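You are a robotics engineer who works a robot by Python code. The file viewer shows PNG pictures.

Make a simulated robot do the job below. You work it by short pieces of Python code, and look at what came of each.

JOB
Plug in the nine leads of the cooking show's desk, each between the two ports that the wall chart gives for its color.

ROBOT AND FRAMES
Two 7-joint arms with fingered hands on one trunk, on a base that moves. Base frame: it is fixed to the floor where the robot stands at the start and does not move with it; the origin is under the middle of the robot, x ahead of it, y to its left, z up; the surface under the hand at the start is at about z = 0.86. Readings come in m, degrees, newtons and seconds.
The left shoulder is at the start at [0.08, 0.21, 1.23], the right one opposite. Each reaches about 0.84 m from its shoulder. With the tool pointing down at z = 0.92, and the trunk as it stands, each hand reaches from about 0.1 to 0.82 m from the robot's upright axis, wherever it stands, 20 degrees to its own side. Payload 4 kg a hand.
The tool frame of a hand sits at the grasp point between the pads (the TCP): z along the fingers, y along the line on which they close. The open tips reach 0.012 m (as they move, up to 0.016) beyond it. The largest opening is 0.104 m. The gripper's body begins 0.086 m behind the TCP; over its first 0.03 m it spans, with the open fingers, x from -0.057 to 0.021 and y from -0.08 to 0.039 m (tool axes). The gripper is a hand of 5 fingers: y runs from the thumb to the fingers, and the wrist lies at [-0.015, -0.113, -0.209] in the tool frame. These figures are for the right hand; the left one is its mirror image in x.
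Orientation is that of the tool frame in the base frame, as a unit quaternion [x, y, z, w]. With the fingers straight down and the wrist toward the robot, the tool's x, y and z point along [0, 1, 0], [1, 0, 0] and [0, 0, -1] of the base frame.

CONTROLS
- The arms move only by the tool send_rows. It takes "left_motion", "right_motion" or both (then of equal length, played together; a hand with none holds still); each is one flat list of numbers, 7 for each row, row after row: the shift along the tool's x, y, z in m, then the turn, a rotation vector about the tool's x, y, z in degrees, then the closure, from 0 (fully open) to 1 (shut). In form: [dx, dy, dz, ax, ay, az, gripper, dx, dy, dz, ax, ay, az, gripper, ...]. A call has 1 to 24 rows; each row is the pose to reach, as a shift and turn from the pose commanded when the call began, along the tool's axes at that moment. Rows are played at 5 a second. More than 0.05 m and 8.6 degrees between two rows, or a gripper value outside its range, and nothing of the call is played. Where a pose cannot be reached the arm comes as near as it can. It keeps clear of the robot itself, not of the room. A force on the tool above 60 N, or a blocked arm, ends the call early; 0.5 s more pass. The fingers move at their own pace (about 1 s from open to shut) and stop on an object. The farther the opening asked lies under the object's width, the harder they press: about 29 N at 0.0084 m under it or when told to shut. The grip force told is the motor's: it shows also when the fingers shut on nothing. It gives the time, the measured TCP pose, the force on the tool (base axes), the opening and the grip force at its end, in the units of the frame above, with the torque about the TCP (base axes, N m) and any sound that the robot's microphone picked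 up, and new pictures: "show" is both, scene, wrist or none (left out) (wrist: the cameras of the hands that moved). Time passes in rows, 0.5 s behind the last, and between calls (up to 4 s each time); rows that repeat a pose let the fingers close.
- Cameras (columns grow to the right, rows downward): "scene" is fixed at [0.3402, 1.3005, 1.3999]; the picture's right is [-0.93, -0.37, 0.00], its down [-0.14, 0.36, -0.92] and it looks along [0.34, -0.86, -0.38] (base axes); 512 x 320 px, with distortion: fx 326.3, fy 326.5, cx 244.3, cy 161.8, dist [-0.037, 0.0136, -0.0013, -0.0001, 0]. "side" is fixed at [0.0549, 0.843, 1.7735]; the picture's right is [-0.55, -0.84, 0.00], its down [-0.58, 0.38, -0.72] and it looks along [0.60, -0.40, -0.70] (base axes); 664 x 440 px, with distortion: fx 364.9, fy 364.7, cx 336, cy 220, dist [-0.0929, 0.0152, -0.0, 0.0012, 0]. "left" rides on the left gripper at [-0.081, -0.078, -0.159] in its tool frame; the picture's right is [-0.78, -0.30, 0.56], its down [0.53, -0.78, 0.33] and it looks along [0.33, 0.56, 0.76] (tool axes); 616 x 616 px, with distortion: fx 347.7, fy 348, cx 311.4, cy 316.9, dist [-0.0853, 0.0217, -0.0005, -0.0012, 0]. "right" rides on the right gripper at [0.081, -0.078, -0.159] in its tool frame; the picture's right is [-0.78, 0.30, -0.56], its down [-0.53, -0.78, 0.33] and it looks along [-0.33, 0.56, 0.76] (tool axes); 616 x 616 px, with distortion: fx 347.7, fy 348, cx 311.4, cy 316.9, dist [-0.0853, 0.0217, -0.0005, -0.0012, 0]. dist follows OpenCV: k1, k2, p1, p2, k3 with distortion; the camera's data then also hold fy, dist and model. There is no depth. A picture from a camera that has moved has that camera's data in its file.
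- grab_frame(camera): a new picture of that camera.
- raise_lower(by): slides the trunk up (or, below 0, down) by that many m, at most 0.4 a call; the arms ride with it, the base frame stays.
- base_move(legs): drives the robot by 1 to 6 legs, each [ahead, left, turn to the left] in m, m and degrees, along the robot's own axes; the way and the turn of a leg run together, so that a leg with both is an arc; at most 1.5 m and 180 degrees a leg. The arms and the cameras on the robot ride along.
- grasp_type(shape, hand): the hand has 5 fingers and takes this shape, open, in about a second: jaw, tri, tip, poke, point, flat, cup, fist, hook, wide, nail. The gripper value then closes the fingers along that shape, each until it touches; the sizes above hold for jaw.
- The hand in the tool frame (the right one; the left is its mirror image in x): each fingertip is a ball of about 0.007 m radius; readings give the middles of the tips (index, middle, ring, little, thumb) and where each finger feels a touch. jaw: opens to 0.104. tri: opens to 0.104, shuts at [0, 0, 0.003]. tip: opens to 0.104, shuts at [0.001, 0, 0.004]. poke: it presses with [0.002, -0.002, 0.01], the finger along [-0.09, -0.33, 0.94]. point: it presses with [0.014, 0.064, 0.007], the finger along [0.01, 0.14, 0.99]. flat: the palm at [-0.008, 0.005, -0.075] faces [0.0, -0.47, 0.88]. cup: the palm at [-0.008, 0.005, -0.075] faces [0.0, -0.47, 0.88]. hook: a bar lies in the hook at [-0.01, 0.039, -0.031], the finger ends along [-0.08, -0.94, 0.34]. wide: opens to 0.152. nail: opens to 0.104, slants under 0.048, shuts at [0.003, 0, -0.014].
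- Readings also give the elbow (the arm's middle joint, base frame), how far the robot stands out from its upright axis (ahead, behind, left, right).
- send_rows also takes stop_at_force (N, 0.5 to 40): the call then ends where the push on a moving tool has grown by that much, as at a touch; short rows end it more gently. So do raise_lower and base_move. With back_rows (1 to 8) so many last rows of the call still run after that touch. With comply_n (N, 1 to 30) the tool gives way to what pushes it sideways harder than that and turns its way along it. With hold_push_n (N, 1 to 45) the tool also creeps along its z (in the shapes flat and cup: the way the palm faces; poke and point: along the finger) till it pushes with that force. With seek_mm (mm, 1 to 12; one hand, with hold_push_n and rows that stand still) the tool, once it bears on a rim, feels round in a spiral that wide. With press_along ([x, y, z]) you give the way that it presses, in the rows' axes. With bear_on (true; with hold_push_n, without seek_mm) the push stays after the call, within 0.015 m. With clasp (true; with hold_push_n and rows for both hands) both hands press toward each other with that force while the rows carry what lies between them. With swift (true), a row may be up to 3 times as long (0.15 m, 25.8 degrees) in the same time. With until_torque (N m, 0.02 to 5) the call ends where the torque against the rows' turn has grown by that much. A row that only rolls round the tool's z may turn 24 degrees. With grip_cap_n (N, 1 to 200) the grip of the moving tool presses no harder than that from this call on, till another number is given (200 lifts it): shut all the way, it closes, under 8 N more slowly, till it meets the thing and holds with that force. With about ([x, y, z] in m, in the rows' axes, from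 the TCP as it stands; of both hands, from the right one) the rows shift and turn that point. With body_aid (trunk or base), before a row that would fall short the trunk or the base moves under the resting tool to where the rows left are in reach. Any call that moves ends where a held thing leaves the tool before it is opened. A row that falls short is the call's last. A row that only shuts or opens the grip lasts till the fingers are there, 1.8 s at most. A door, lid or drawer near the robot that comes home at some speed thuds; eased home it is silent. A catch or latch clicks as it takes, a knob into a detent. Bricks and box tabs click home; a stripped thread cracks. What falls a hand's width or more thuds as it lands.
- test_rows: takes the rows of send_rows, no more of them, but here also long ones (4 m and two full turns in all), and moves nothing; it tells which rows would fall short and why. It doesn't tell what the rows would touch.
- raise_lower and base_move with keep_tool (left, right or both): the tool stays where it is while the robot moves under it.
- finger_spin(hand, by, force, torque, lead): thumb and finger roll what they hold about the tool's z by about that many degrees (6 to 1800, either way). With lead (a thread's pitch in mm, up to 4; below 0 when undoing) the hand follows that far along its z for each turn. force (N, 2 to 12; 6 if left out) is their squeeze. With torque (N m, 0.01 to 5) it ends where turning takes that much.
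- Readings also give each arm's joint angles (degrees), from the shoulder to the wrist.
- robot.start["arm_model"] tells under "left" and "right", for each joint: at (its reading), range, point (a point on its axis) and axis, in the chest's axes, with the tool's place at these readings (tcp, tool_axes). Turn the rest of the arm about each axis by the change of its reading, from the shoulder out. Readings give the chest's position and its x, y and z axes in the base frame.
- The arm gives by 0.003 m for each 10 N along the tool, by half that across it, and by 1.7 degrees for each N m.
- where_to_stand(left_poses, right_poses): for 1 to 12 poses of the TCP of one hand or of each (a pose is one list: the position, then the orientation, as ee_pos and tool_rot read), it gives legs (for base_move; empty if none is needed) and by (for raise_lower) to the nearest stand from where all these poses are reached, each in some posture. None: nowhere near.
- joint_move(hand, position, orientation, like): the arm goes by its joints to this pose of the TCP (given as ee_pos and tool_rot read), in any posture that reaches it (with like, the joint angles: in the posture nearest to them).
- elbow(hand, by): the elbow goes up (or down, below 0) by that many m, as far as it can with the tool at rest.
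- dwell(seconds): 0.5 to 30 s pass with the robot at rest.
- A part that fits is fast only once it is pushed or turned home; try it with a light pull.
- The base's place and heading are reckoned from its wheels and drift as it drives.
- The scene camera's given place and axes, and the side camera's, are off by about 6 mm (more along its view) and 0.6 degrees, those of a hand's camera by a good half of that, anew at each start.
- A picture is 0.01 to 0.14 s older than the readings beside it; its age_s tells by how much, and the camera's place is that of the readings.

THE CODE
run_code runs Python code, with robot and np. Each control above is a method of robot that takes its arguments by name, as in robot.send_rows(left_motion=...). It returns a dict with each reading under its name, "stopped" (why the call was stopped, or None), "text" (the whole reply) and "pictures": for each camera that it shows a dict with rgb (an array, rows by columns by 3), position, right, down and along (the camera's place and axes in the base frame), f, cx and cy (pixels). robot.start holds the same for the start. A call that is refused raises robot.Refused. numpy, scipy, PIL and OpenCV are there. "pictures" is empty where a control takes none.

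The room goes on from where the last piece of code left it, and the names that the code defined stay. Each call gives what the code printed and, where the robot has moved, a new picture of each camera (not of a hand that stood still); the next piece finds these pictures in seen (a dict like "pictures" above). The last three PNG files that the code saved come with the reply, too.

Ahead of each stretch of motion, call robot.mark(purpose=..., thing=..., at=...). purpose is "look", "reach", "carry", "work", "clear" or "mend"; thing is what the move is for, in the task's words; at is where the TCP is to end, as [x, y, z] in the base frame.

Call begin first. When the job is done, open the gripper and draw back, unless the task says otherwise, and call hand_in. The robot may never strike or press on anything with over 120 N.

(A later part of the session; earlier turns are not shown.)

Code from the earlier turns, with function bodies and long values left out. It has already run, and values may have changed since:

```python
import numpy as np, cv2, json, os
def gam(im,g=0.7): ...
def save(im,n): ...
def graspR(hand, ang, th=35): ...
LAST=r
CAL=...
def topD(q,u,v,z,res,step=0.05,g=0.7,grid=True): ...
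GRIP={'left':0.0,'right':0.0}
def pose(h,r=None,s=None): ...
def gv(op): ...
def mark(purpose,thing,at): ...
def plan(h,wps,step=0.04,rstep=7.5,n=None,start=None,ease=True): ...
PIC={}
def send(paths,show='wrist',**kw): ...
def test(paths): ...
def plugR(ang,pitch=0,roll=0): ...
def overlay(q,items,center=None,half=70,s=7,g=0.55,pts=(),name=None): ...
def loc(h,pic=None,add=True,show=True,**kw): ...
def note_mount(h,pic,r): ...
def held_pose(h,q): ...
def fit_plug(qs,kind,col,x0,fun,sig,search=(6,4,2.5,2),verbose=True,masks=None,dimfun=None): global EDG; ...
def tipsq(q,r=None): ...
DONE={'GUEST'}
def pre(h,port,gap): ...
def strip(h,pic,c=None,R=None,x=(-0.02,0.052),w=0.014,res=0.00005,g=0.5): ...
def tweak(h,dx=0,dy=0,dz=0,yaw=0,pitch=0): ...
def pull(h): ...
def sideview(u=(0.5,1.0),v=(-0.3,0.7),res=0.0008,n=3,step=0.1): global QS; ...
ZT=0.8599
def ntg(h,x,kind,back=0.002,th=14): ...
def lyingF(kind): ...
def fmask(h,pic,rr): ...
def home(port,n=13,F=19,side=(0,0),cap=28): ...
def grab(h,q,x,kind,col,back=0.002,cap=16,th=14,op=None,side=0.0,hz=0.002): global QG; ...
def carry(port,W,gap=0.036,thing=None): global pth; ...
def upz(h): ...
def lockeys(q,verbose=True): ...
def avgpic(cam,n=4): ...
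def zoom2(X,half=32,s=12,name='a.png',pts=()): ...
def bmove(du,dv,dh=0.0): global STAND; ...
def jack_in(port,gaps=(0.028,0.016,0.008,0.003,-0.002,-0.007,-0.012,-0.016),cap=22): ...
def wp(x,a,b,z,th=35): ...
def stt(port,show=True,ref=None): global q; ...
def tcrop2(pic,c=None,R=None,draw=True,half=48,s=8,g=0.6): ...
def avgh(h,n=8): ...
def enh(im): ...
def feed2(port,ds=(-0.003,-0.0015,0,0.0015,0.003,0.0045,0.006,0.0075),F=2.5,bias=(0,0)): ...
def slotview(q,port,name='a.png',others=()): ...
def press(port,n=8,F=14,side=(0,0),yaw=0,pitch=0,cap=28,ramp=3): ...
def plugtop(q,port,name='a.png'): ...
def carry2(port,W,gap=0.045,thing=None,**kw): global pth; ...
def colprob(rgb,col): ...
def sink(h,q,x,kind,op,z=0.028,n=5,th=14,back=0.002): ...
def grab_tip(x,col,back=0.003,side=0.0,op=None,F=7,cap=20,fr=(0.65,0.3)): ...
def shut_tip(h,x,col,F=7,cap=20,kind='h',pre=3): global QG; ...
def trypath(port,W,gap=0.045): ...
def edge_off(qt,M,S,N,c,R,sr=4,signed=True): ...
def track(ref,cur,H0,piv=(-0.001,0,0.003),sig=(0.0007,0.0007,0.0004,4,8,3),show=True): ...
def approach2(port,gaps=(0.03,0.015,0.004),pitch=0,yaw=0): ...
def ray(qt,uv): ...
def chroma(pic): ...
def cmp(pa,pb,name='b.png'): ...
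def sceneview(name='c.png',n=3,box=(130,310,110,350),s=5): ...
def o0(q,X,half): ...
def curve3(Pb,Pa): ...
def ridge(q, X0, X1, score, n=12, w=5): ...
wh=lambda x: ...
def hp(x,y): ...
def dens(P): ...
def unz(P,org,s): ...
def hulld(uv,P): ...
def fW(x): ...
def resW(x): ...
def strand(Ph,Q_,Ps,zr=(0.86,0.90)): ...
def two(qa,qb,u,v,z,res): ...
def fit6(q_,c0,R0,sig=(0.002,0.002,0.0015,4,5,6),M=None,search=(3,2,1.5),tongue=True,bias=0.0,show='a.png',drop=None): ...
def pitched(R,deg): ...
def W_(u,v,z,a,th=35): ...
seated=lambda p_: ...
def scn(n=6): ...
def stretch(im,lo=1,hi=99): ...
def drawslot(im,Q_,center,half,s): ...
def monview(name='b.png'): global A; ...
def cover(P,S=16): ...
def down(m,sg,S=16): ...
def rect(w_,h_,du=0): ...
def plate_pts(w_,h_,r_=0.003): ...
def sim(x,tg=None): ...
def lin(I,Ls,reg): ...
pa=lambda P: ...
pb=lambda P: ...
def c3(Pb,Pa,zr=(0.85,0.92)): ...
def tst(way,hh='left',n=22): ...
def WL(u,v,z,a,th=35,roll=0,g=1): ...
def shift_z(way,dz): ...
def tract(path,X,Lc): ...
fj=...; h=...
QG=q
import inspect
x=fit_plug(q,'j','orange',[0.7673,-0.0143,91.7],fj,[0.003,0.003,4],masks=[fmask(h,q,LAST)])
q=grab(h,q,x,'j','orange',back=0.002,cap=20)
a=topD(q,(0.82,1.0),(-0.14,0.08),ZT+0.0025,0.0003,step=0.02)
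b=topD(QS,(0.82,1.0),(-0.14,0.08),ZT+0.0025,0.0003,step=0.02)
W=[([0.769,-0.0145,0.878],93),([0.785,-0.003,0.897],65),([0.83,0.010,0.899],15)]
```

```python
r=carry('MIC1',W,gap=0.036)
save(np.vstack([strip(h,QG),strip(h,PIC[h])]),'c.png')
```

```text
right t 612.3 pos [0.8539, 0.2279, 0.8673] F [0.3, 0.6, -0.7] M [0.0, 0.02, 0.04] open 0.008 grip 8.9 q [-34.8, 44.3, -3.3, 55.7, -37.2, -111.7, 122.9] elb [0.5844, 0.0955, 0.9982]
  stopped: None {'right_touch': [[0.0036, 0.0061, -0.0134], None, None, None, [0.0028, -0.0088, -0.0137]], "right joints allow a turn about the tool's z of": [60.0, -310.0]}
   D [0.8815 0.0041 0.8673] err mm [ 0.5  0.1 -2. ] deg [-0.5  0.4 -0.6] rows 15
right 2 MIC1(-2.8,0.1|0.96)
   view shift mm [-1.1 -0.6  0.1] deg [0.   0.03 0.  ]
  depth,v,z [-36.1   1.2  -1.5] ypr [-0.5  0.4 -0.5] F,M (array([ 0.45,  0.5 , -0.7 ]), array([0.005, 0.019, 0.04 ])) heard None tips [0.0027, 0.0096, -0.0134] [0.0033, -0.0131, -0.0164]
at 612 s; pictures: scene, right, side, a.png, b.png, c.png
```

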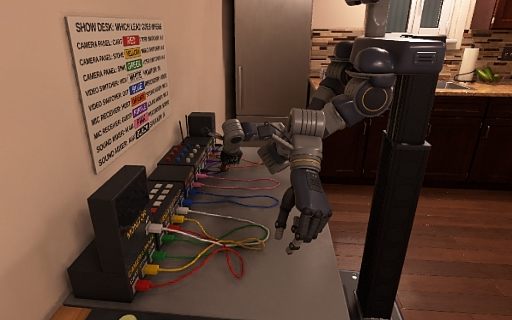

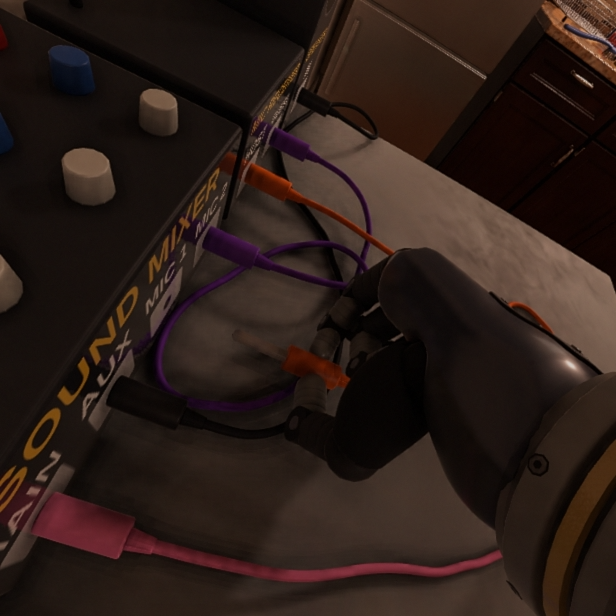

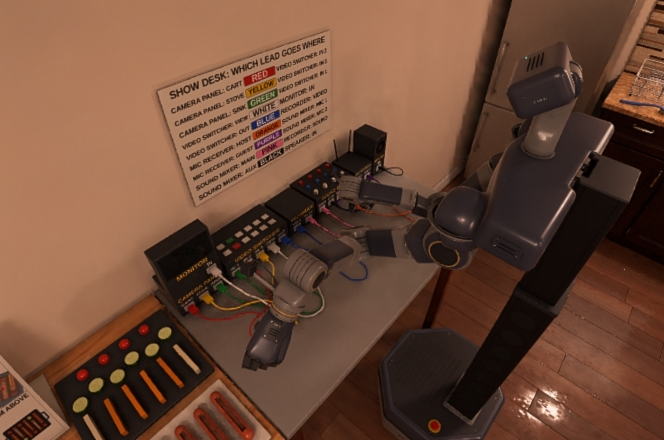

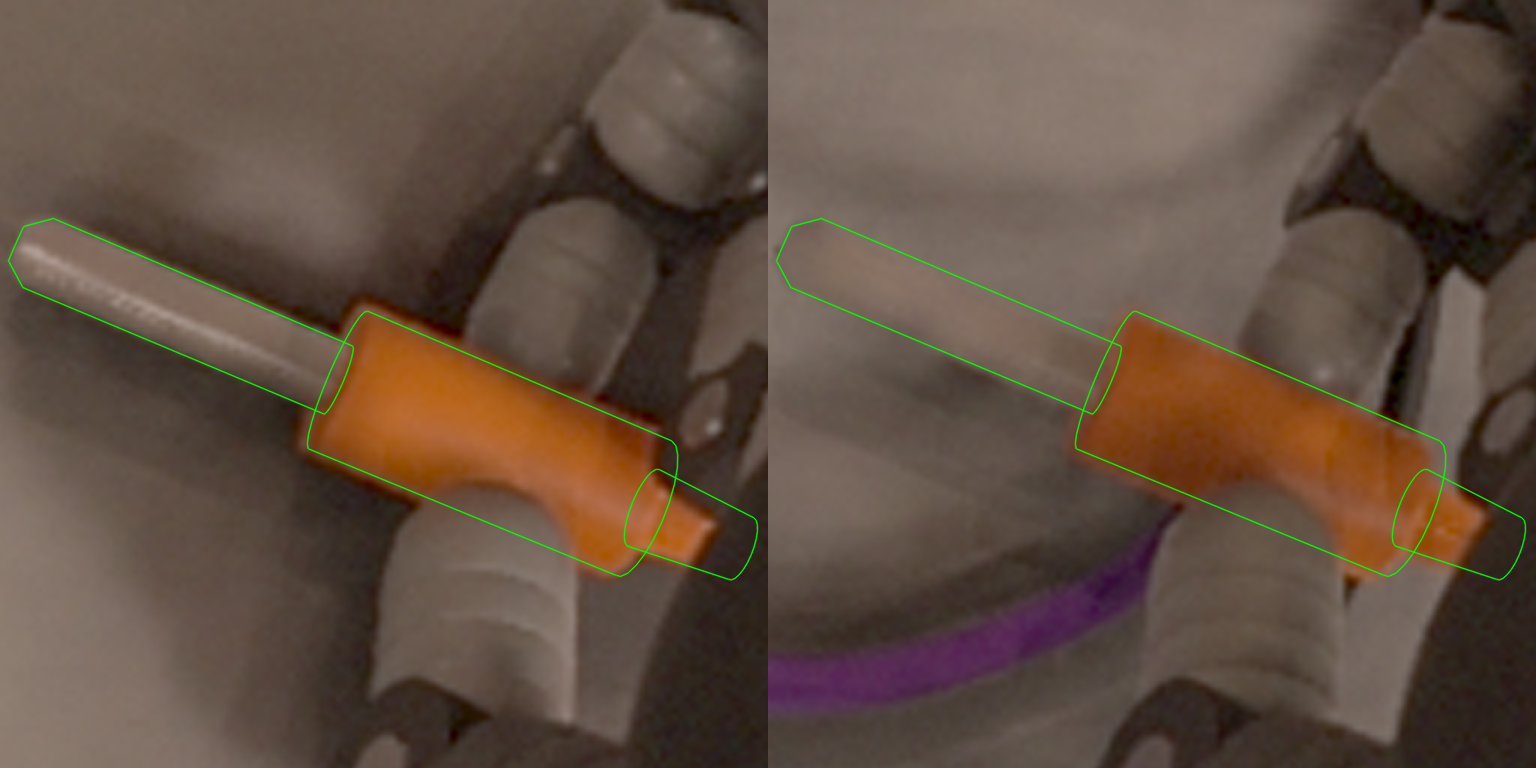

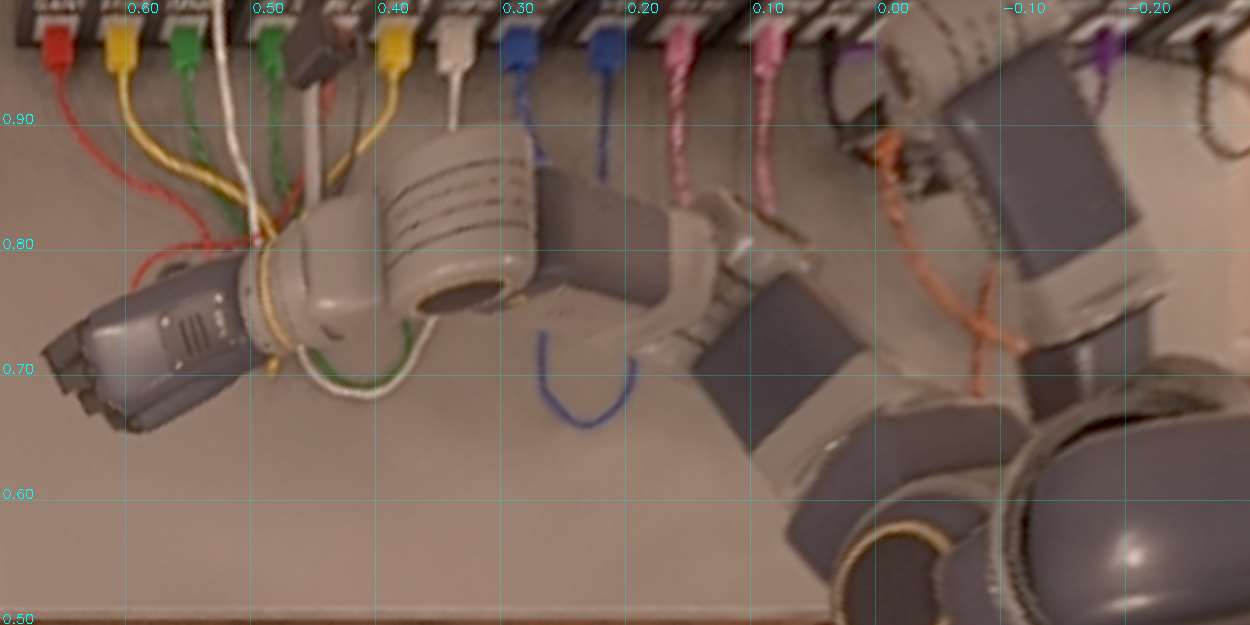

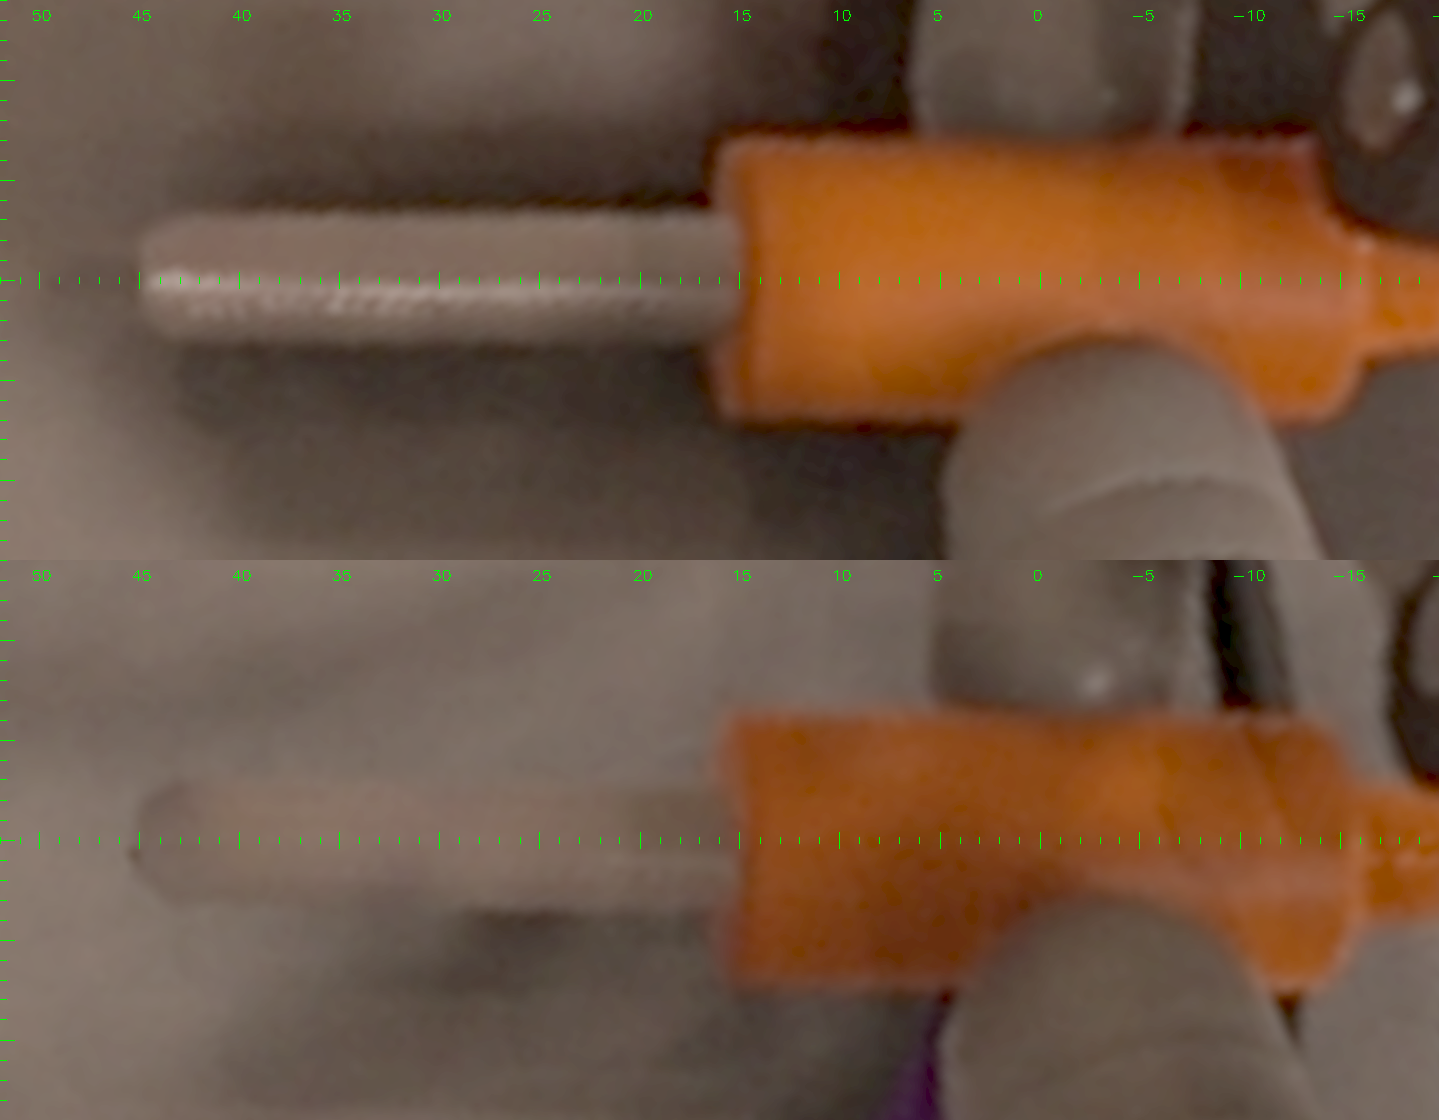

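```python
tweak(h,dy=0.0003)
q=lockeys(loc(h,add=False))
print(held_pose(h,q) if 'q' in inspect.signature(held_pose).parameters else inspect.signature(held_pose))
c=pre(h,'MIC1',0.0)
save(overlay(q,[('j',c,plugR(0))],center=c+[0.045,0,0],half=60,s=8,g=0.5),'a.png')
```

```text
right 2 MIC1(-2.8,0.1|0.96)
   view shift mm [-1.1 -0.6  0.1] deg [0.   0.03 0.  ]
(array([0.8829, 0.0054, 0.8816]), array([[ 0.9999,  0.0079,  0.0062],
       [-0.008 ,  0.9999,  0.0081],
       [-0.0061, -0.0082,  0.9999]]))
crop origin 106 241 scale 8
at 612 s; pictures: a.png
```

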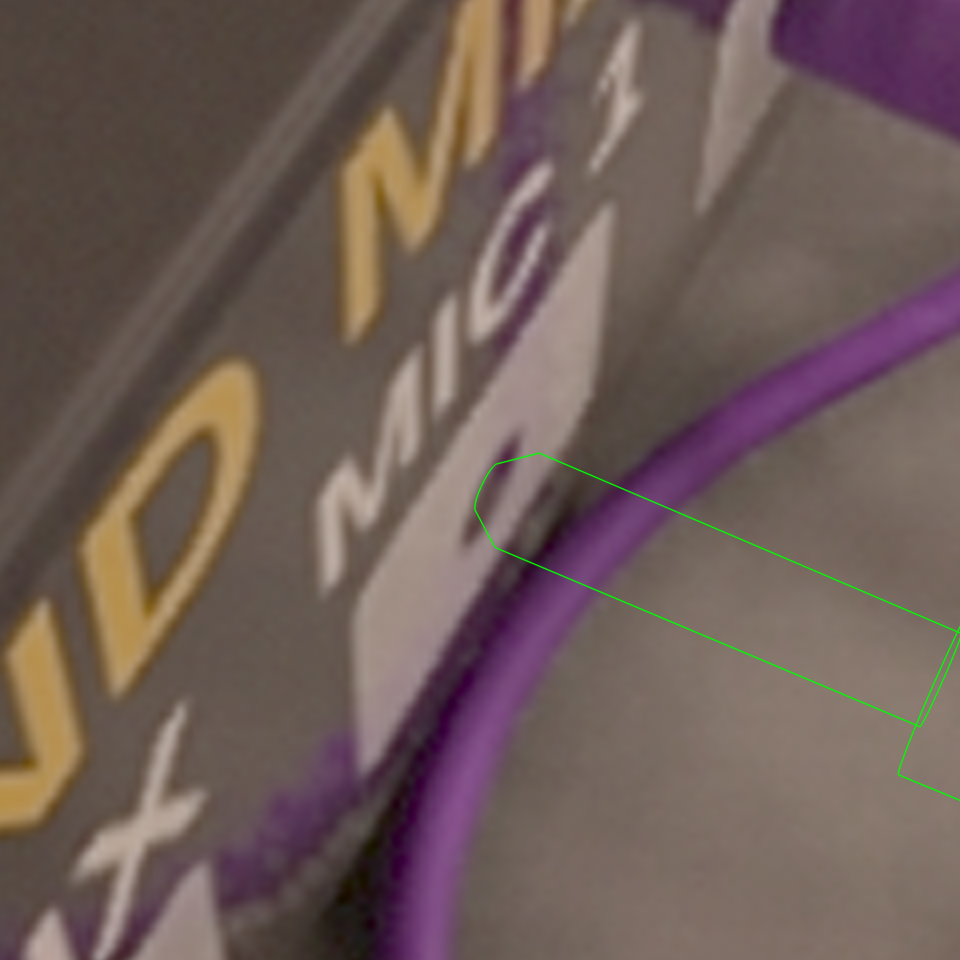

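```python
r=jack_in('MIC1',gaps=(0.024,0.013,0.006,0.002,-0.002,-0.007,-0.012,-0.016))
```

```text
right t 615.2 pos [0.8996, 0.2388, 0.8691] F [0.7, 1.0, -0.7] M [-0.03, 0.02, 0.02] open 0.0073 grip 14.9 q [-32.3, 52.3, -2.7, 42.6, -36.6, -104.7, 123.4] elb [0.6093, 0.1125, 1.0243]
  stopped: stopped in row 8 (right hand): the force on the tool changed by as much as was asked; the commanded pose now lies on the row's line, as far along as the tool got {'right_touch': [[0.0033, 0.0063, -0.0136], None, None, None, [0.003, -0.0078, -0.0138]], "right joints allow a turn about the tool's z of": [50.0, -260.0], 'stopped in row 8 (right hand)': "the force on the tool changed by as much as was asked; the commanded pose now lies on the row's line, as far along as the tool got"}
   D [0.9285 0.0028 0.8691] F desk [ 0.9  0.8 -0.7]
right 2 
   view shift mm [0. 0. 0.] deg [0. 0. 0.]
  depth,v,z [12.8  0.   1.1] ypr [ 0.2 -0.1  0. ] F,M (array([ 0.94,  0.78, -0.7 ]), array([-0.024,  0.027,  0.02 ])) heard None tips [0.0027, 0.0096, -0.0134] [0.0032, -0.0135, -0.0157]
at 615 s; pictures: scene, right, side, a.png, b.png
```

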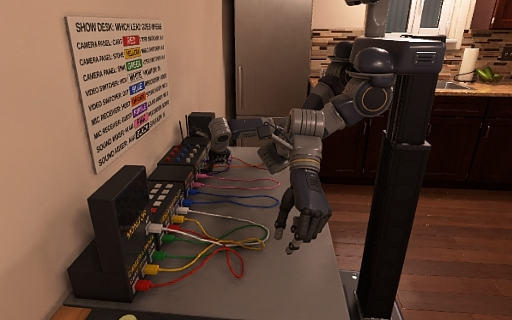

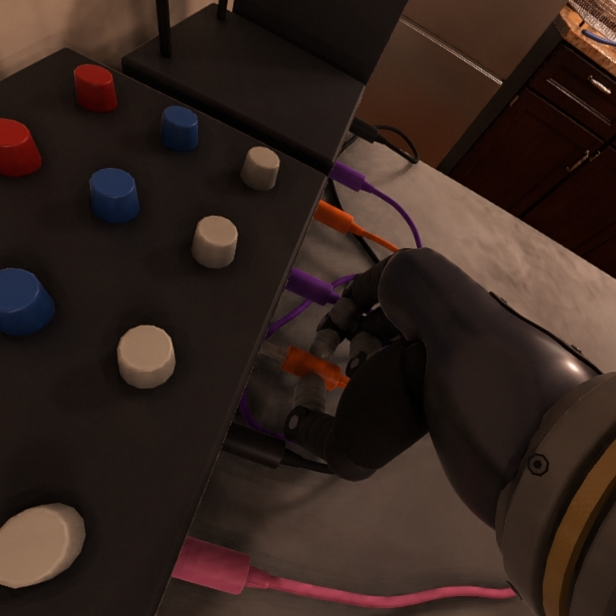

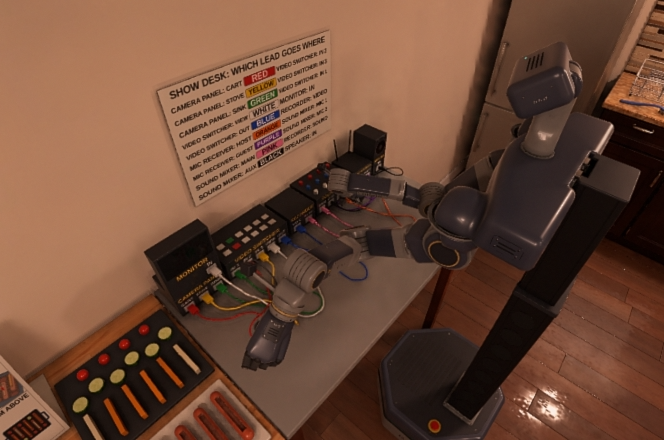

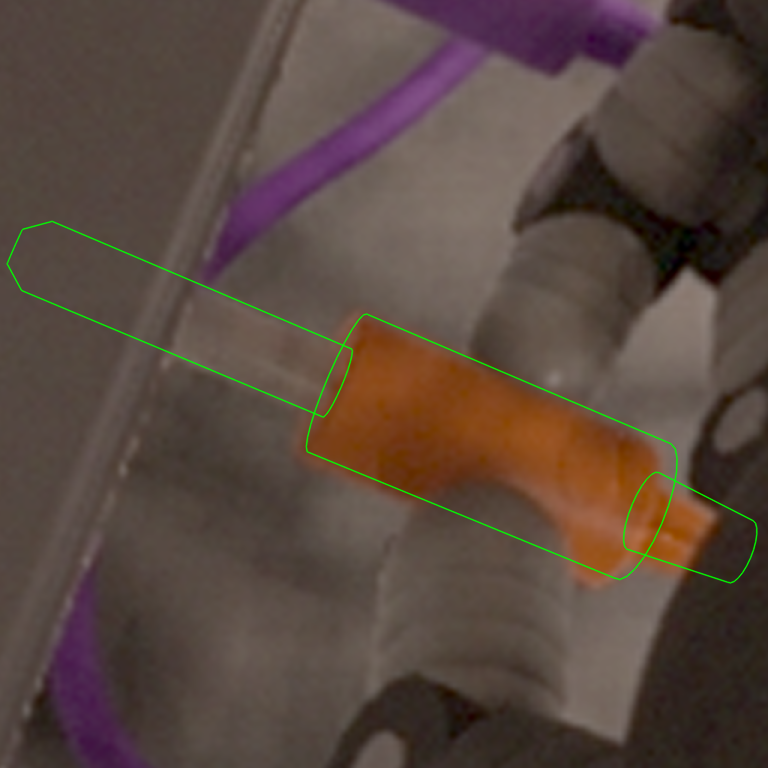

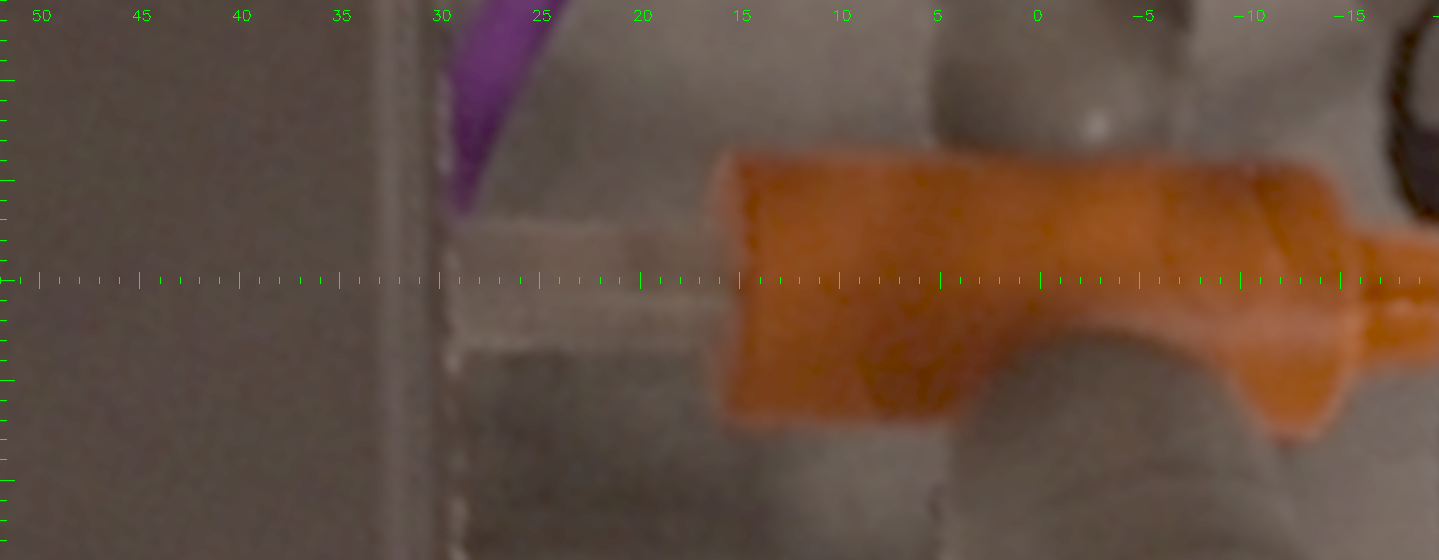

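```python
r=home('MIC1',n=16,F=19)
```

```text
right t 618.7 pos [0.9166, 0.2441, 0.8688] F [-13.5, -3.3, 4.7] M [0.02, -0.17, -0.08] open 0.0071 grip 27.8 q [-31.5, 57.1, -2.4, 33.7, -36.3, -101.0, 124.9] elb [0.6247, 0.1171, 1.0455]
  stopped: None {'left_mean force': [0.16, -0.06, -0.18], 'right_mean force': [-11.83, -3.45, 2.83], 'right_touch': [[0.0026, 0.006, -0.0143], None, None, None, [0.0017, -0.0067, -0.0155]], "right joints allow a turn about the tool's z of": [20.0, -230.0]}
   D [0.9463 0.0035 0.8688] F desk [-13.9   0.3   4.7]
right 2 
   view shift mm [0. 0. 0.] deg [0. 0. 0.]
  depth,v,z [30.1  1.6  0.5] ypr [-0.   0.1 -0. ] F,M (array([-12.32,  -0.27,   2.83]), array([-0.025, -0.169, -0.08 ])) heard None tips [0.0027, 0.0096, -0.0134] [0.0013, -0.012, -0.0161]
at 619 s; pictures: scene, right, side, a.png
```

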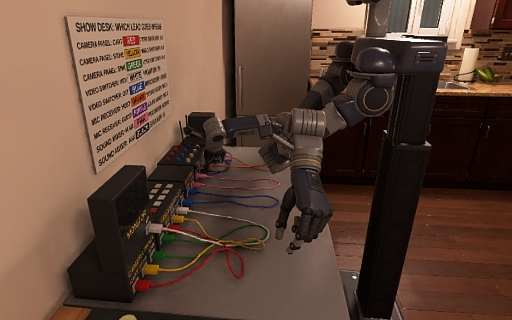

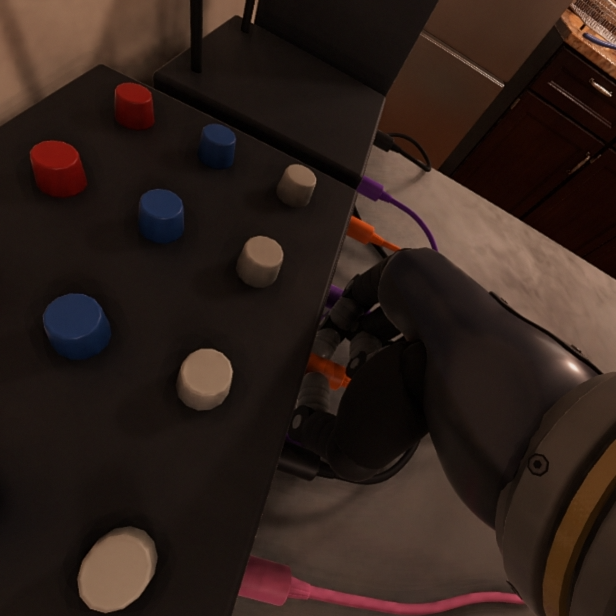

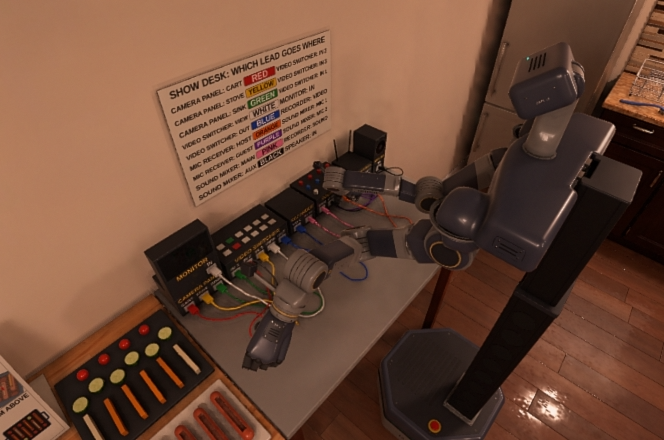

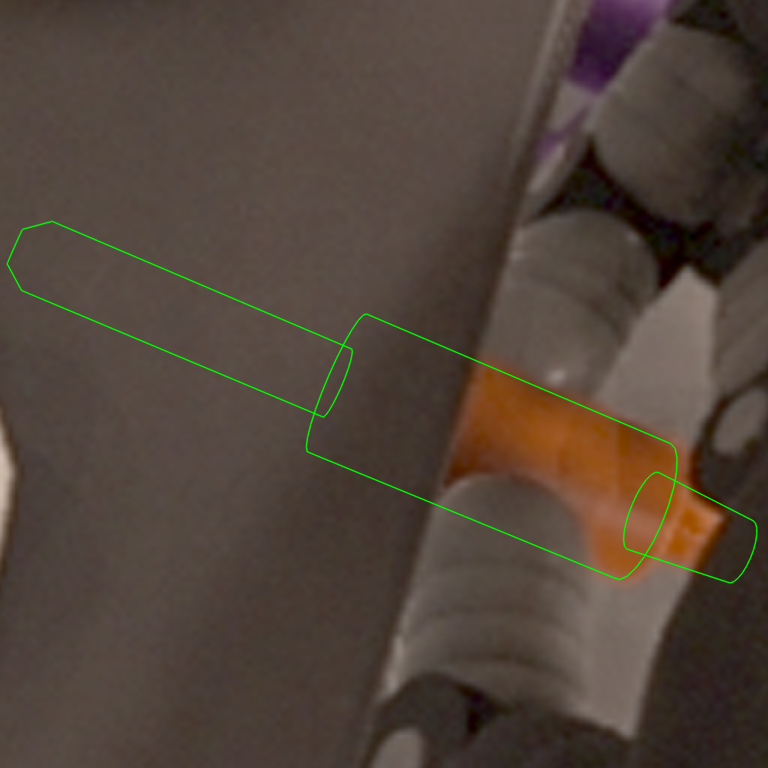

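```python
r=home('MIC1',n=7,F=21)
```

```text
right t 620.3 pos [0.9222, 0.2458, 0.8696] F [-18.0, -5.8, 4.0] M [0.08, -0.22, -0.13] open 0.0071 grip 28.3 q [-31.2, 58.8, -2.3, 30.4, -36.1, -99.8, 125.6] elb [0.6271, 0.125, 1.0524]
  stopped: None {'left_mean force': [-0.09, -0.08, 0.03], 'right_mean force': [-15.27, -4.56, 3.8], 'right_touch': [[0.005, 0.0056, -0.0142], None, None, None, [-0.0001, -0.0063, -0.0148]], "right joints allow a turn about the tool's z of": [20.0, -230.0], 'heard': 'snap'}
   D [0.9521 0.0037 0.8696] F desk [-18.9  -0.9   4. ]
right 2 
   view shift mm [0. 0. 0.] deg [0. 0. 0.]
  depth,v,z [34.1  0.7  1.4] ypr [-0.3  0.1 -0.2] F,M (array([-15.93,  -0.45,   3.8 ]), array([ 0.02 , -0.233, -0.13 ])) heard snap tips [0.0037, 0.0104, -0.0141] [-0.0012, -0.0113, -0.017]
at 620 s; pictures: scene, right, side, a.png
```

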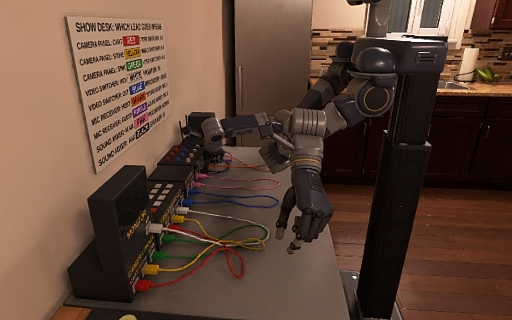

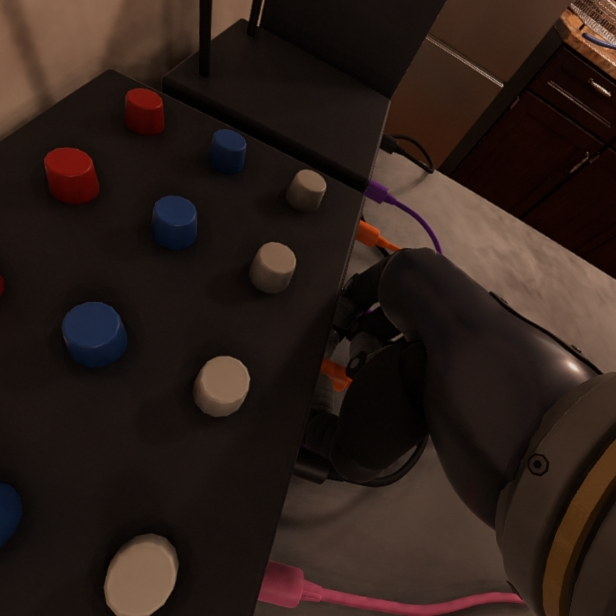

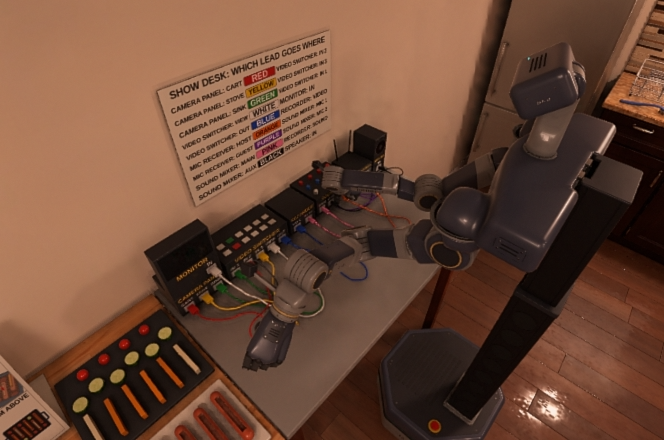

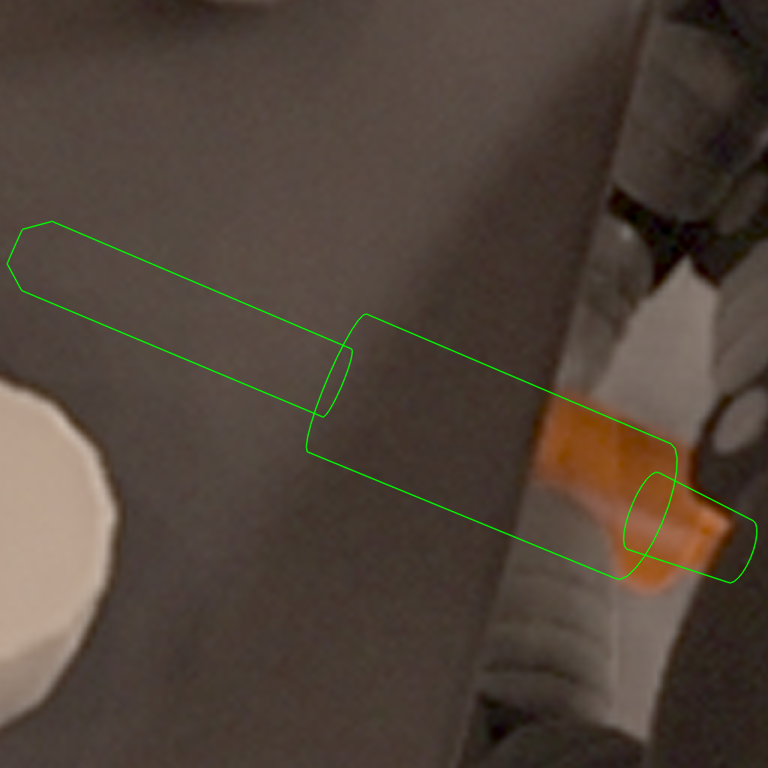

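```python
r=pull(h); DONE.add('MIC1')
p,R=pose(h)
extra=[(np.array([0.86,-0.06,0.97]),graspR(h,20,14),gv(0.06)),(np.array([0.80,-0.22,1.0]),graspR(h,50,14),0.0),(np.array([0.75,-0.38,1.0]),graspR(h,70,14),0.0)]
pth=[(p+[-0.008,0,0.022],R,1),(p+[-0.025,0,0.049],R,1)]
pth+=plan(h,extra,start=pth[-1][:2]); print(len(pth)); test({h:pth})
print(GRIP)
```

```text
right t 621.7 pos [0.9199, 0.2447, 0.8696] F [5.9, 1.3, 0.2] M [-0.03, 0.08, -0.05] open 0.0059 grip 28.6 q [-31.5, 56.4, -2.4, 35.5, -36.4, -101.6, 124.4] elb [0.6241, 0.1209, 1.0421]
  stopped: None {'left_mean force': [0.08, -0.03, -0.09], 'right_mean force': [1.14, -0.11, 1.94], 'right_touch': [[0.0042, 0.007, -0.013], None, None, None, [0.0024, -0.0077, -0.0154]], "right joints allow a turn about the tool's z of": [30.0, -240.0]}
   D [0.9496 0.0033 0.8696] F desk [ 6.  -0.3  0.2]
pull [ 6.04 -0.27  0.2 ] moved mm -2.5
15
every row is in reach
right fingertips at the last pose, as now bent (base frame): [[0.834, -0.179, 1.013], [0.82, -0.2, 1.054], [0.816, -0.218, 1.057], [0.813, -0.231, 1.058], [0.811, -0.179, 1.015]]
{'left': 0.7115384615384615, 'right': 1.0}
at 622 s; pictures: scene, side
```

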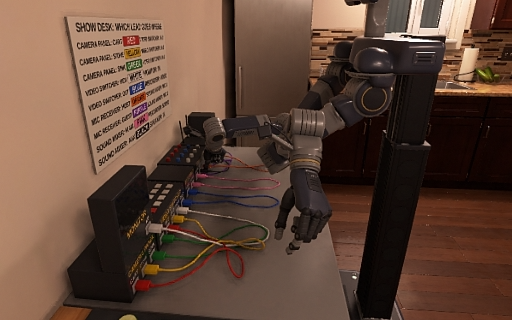

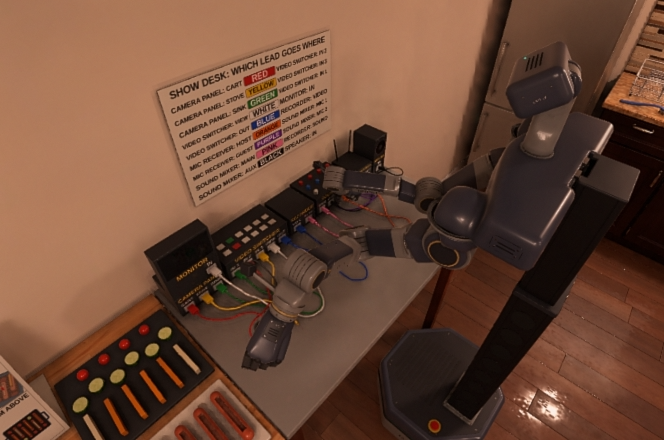

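```python
p,R=pose(h); g=gv(0.021)
mark('clear','orange lead',np.array([0.83,-0.08,0.97]))
pth=[(p,R,g),(p,R,g),(p+[-0.001,0,0.006],R,g),(p+[-0.008,0,0.022],R,g),(p+[-0.025,0,0.049],R,g)]
GRIP[h]=g
pth+=plan(h,[(np.array([0.88,-0.025,0.955]),graspR(h,15,14),gv(0.04)),(np.array([0.83,-0.08,0.97]),graspR(h,42,14),gv(0.08))],start=pth[-1][:2])
t=test({h:pth})
if 'every row' in t['text']:
    r=send({h:pth}); note_mount(h,PIC[h],r); q=lockeys(loc(h,add=False))
    its=[('j',CAL['port'][k]+[-0.015,0,0],plugR(0)) for k in ('AUX','MIC1','MIC2','HOST','GUEST')]
    save(overlay(q,its,center=CAL['port']['MIC2']+[-0.015,0,0],half=130,s=4,g=0.5),'a.png')
```

```text
every row is in reach
right fingertips at the last pose, as now bent (base frame): [[0.831, 0.127, 0.984], [0.809, 0.115, 1.024], [0.798, 0.1, 1.027], [0.789, 0.091, 1.028], [0.812, 0.137, 0.985]]
right t 626.3 pos [0.8221, 0.1314, 0.9696] F [-0.5, 1.1, -0.1] M [0.01, -0.01, 0.01] open 0.0769 grip 0.1 q [-18.4, 24.2, -7.3, 111.5, -29.8, -108.0, 61.3] elb [0.548, 0.0026, 0.9406]
  stopped: None {"right joints allow a turn about the tool's z of": [160.0, -270.0]}
   D [ 0.8258 -0.0808  0.9696] err mm [-4.2 -0.8 -0.4] deg [ 0.1 -0.1  0.2] rows 12
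right 2 
   view shift mm [0. 0. 0.] deg [0. 0. 0.]
crop origin 35 164 scale 4
at 626 s; pictures: scene, right, side, a.png
```

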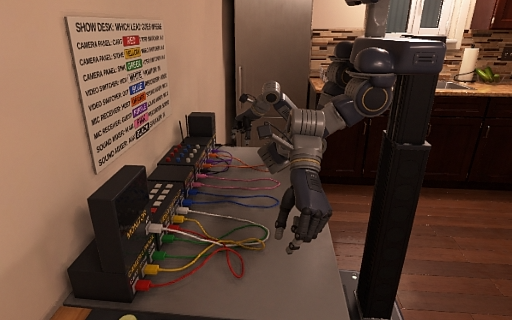

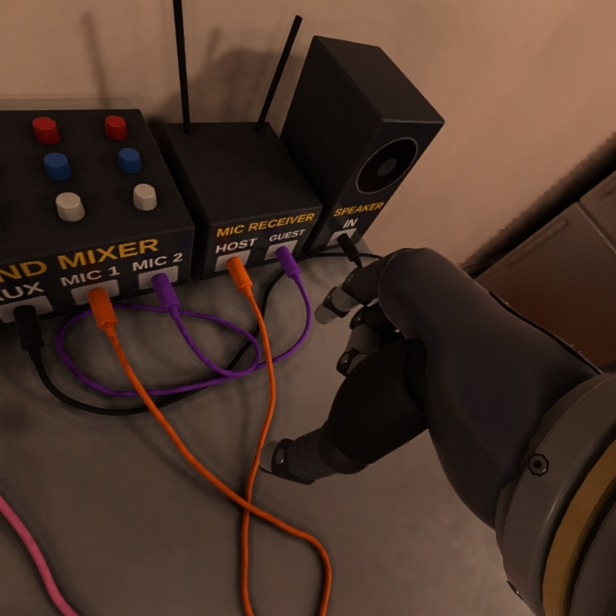

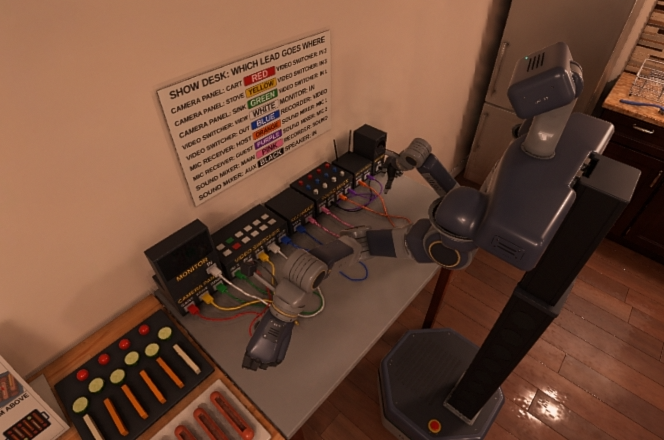

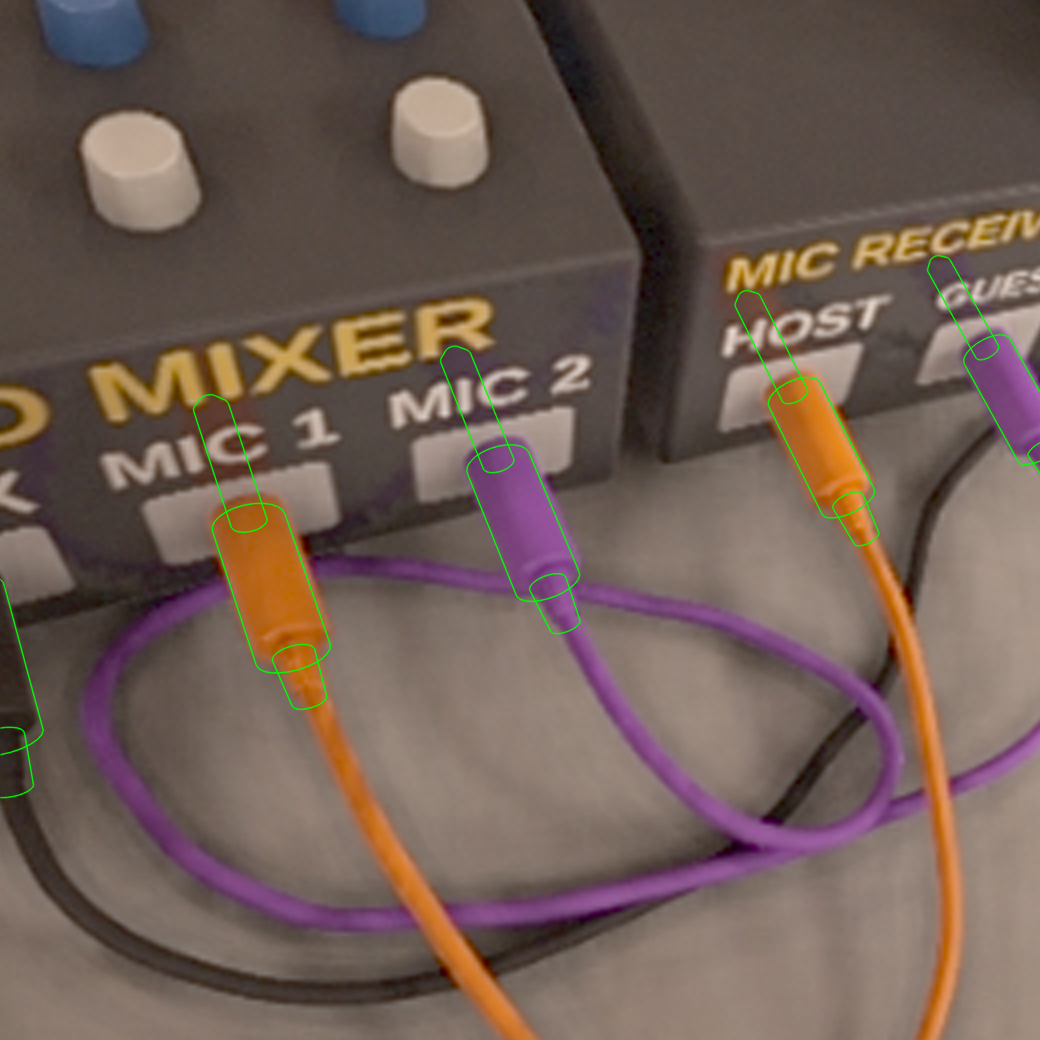

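```python
mark('clear','orange lead',np.array([0.75,-0.38,1.0]))
pth=plan(h,[(np.array([0.79,-0.23,0.995]),graspR(h,58,14),0.0),(np.array([0.75,-0.38,1.0]),graspR(h,70,14),0.0)])
pl,Rl=pose('left'); pthl=[(pl,Rl,0.0)]*len(pth)
t=test({h:pth})
if 'every row' in t['text']:
    r=send({h:pth,'left':pthl})
    save(sideview(u=(0.5,1.02),v=(-0.35,0.72),res=0.0007,n=6),'a.png'); sceneview('b.png',n=6,box=(110,310,80,310),s=5)
    QS2=avgpic('side',6); save(cv2.resize(gam(QS2['rgb'],0.7)[20:330,140:420],None,fx=4,fy=4,interpolation=cv2.INTER_CUBIC),'c.png')
```

```text
every row is in reach
right fingertips at the last pose, as now bent (base frame): [[0.873, -0.18, 0.996], [0.821, -0.195, 1.043], [0.816, -0.213, 1.047], [0.814, -0.226, 1.051], [0.78, -0.171, 0.997]]
right t 629.3 pos [0.8263, -0.1775, 0.9989] F [0.7, 0.3, 0.8] M [-0.01, 0.0, 0.0] open 0.0987 grip 0.1 q [32.1, 32.1, 22.1, 110.5, 20.2, -113.7, -16.8] elb [0.5961, -0.0885, 0.9612]
  stopped: None {"left joints allow a turn about the tool's z of": [260.0, -160.0], "right joints allow a turn about the tool's z of": [220.0, -180.0]}
   D [ 0.7498 -0.3802  0.9989] err mm [-0.2 -0.2 -1.1] deg [ 0.2  0.3 -0.4] rows 9
left t 629.3 pos [0.463, 0.8011, 1.0222] F [0.3, 0.1, -0.4] M [-0.03, 0.02, -0.03] open 0.0984 grip 0.1 q [7.3, 54.6, 65.0, 109.3, -52.4, -78.3, 28.2] elb [0.5799, 0.4231, 1.0427]
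  stopped: None {"left joints allow a turn about the tool's z of": [260.0, -160.0], "right joints allow a turn about the tool's z of": [220.0, -180.0]}
   D [0.6526 0.6591 1.0222] err mm [-0.2  0.1  0.1] deg [0. 0. 0.] rows 9
at 629 s; pictures: scene, right, left, side, a.png, b.png, c.png
```

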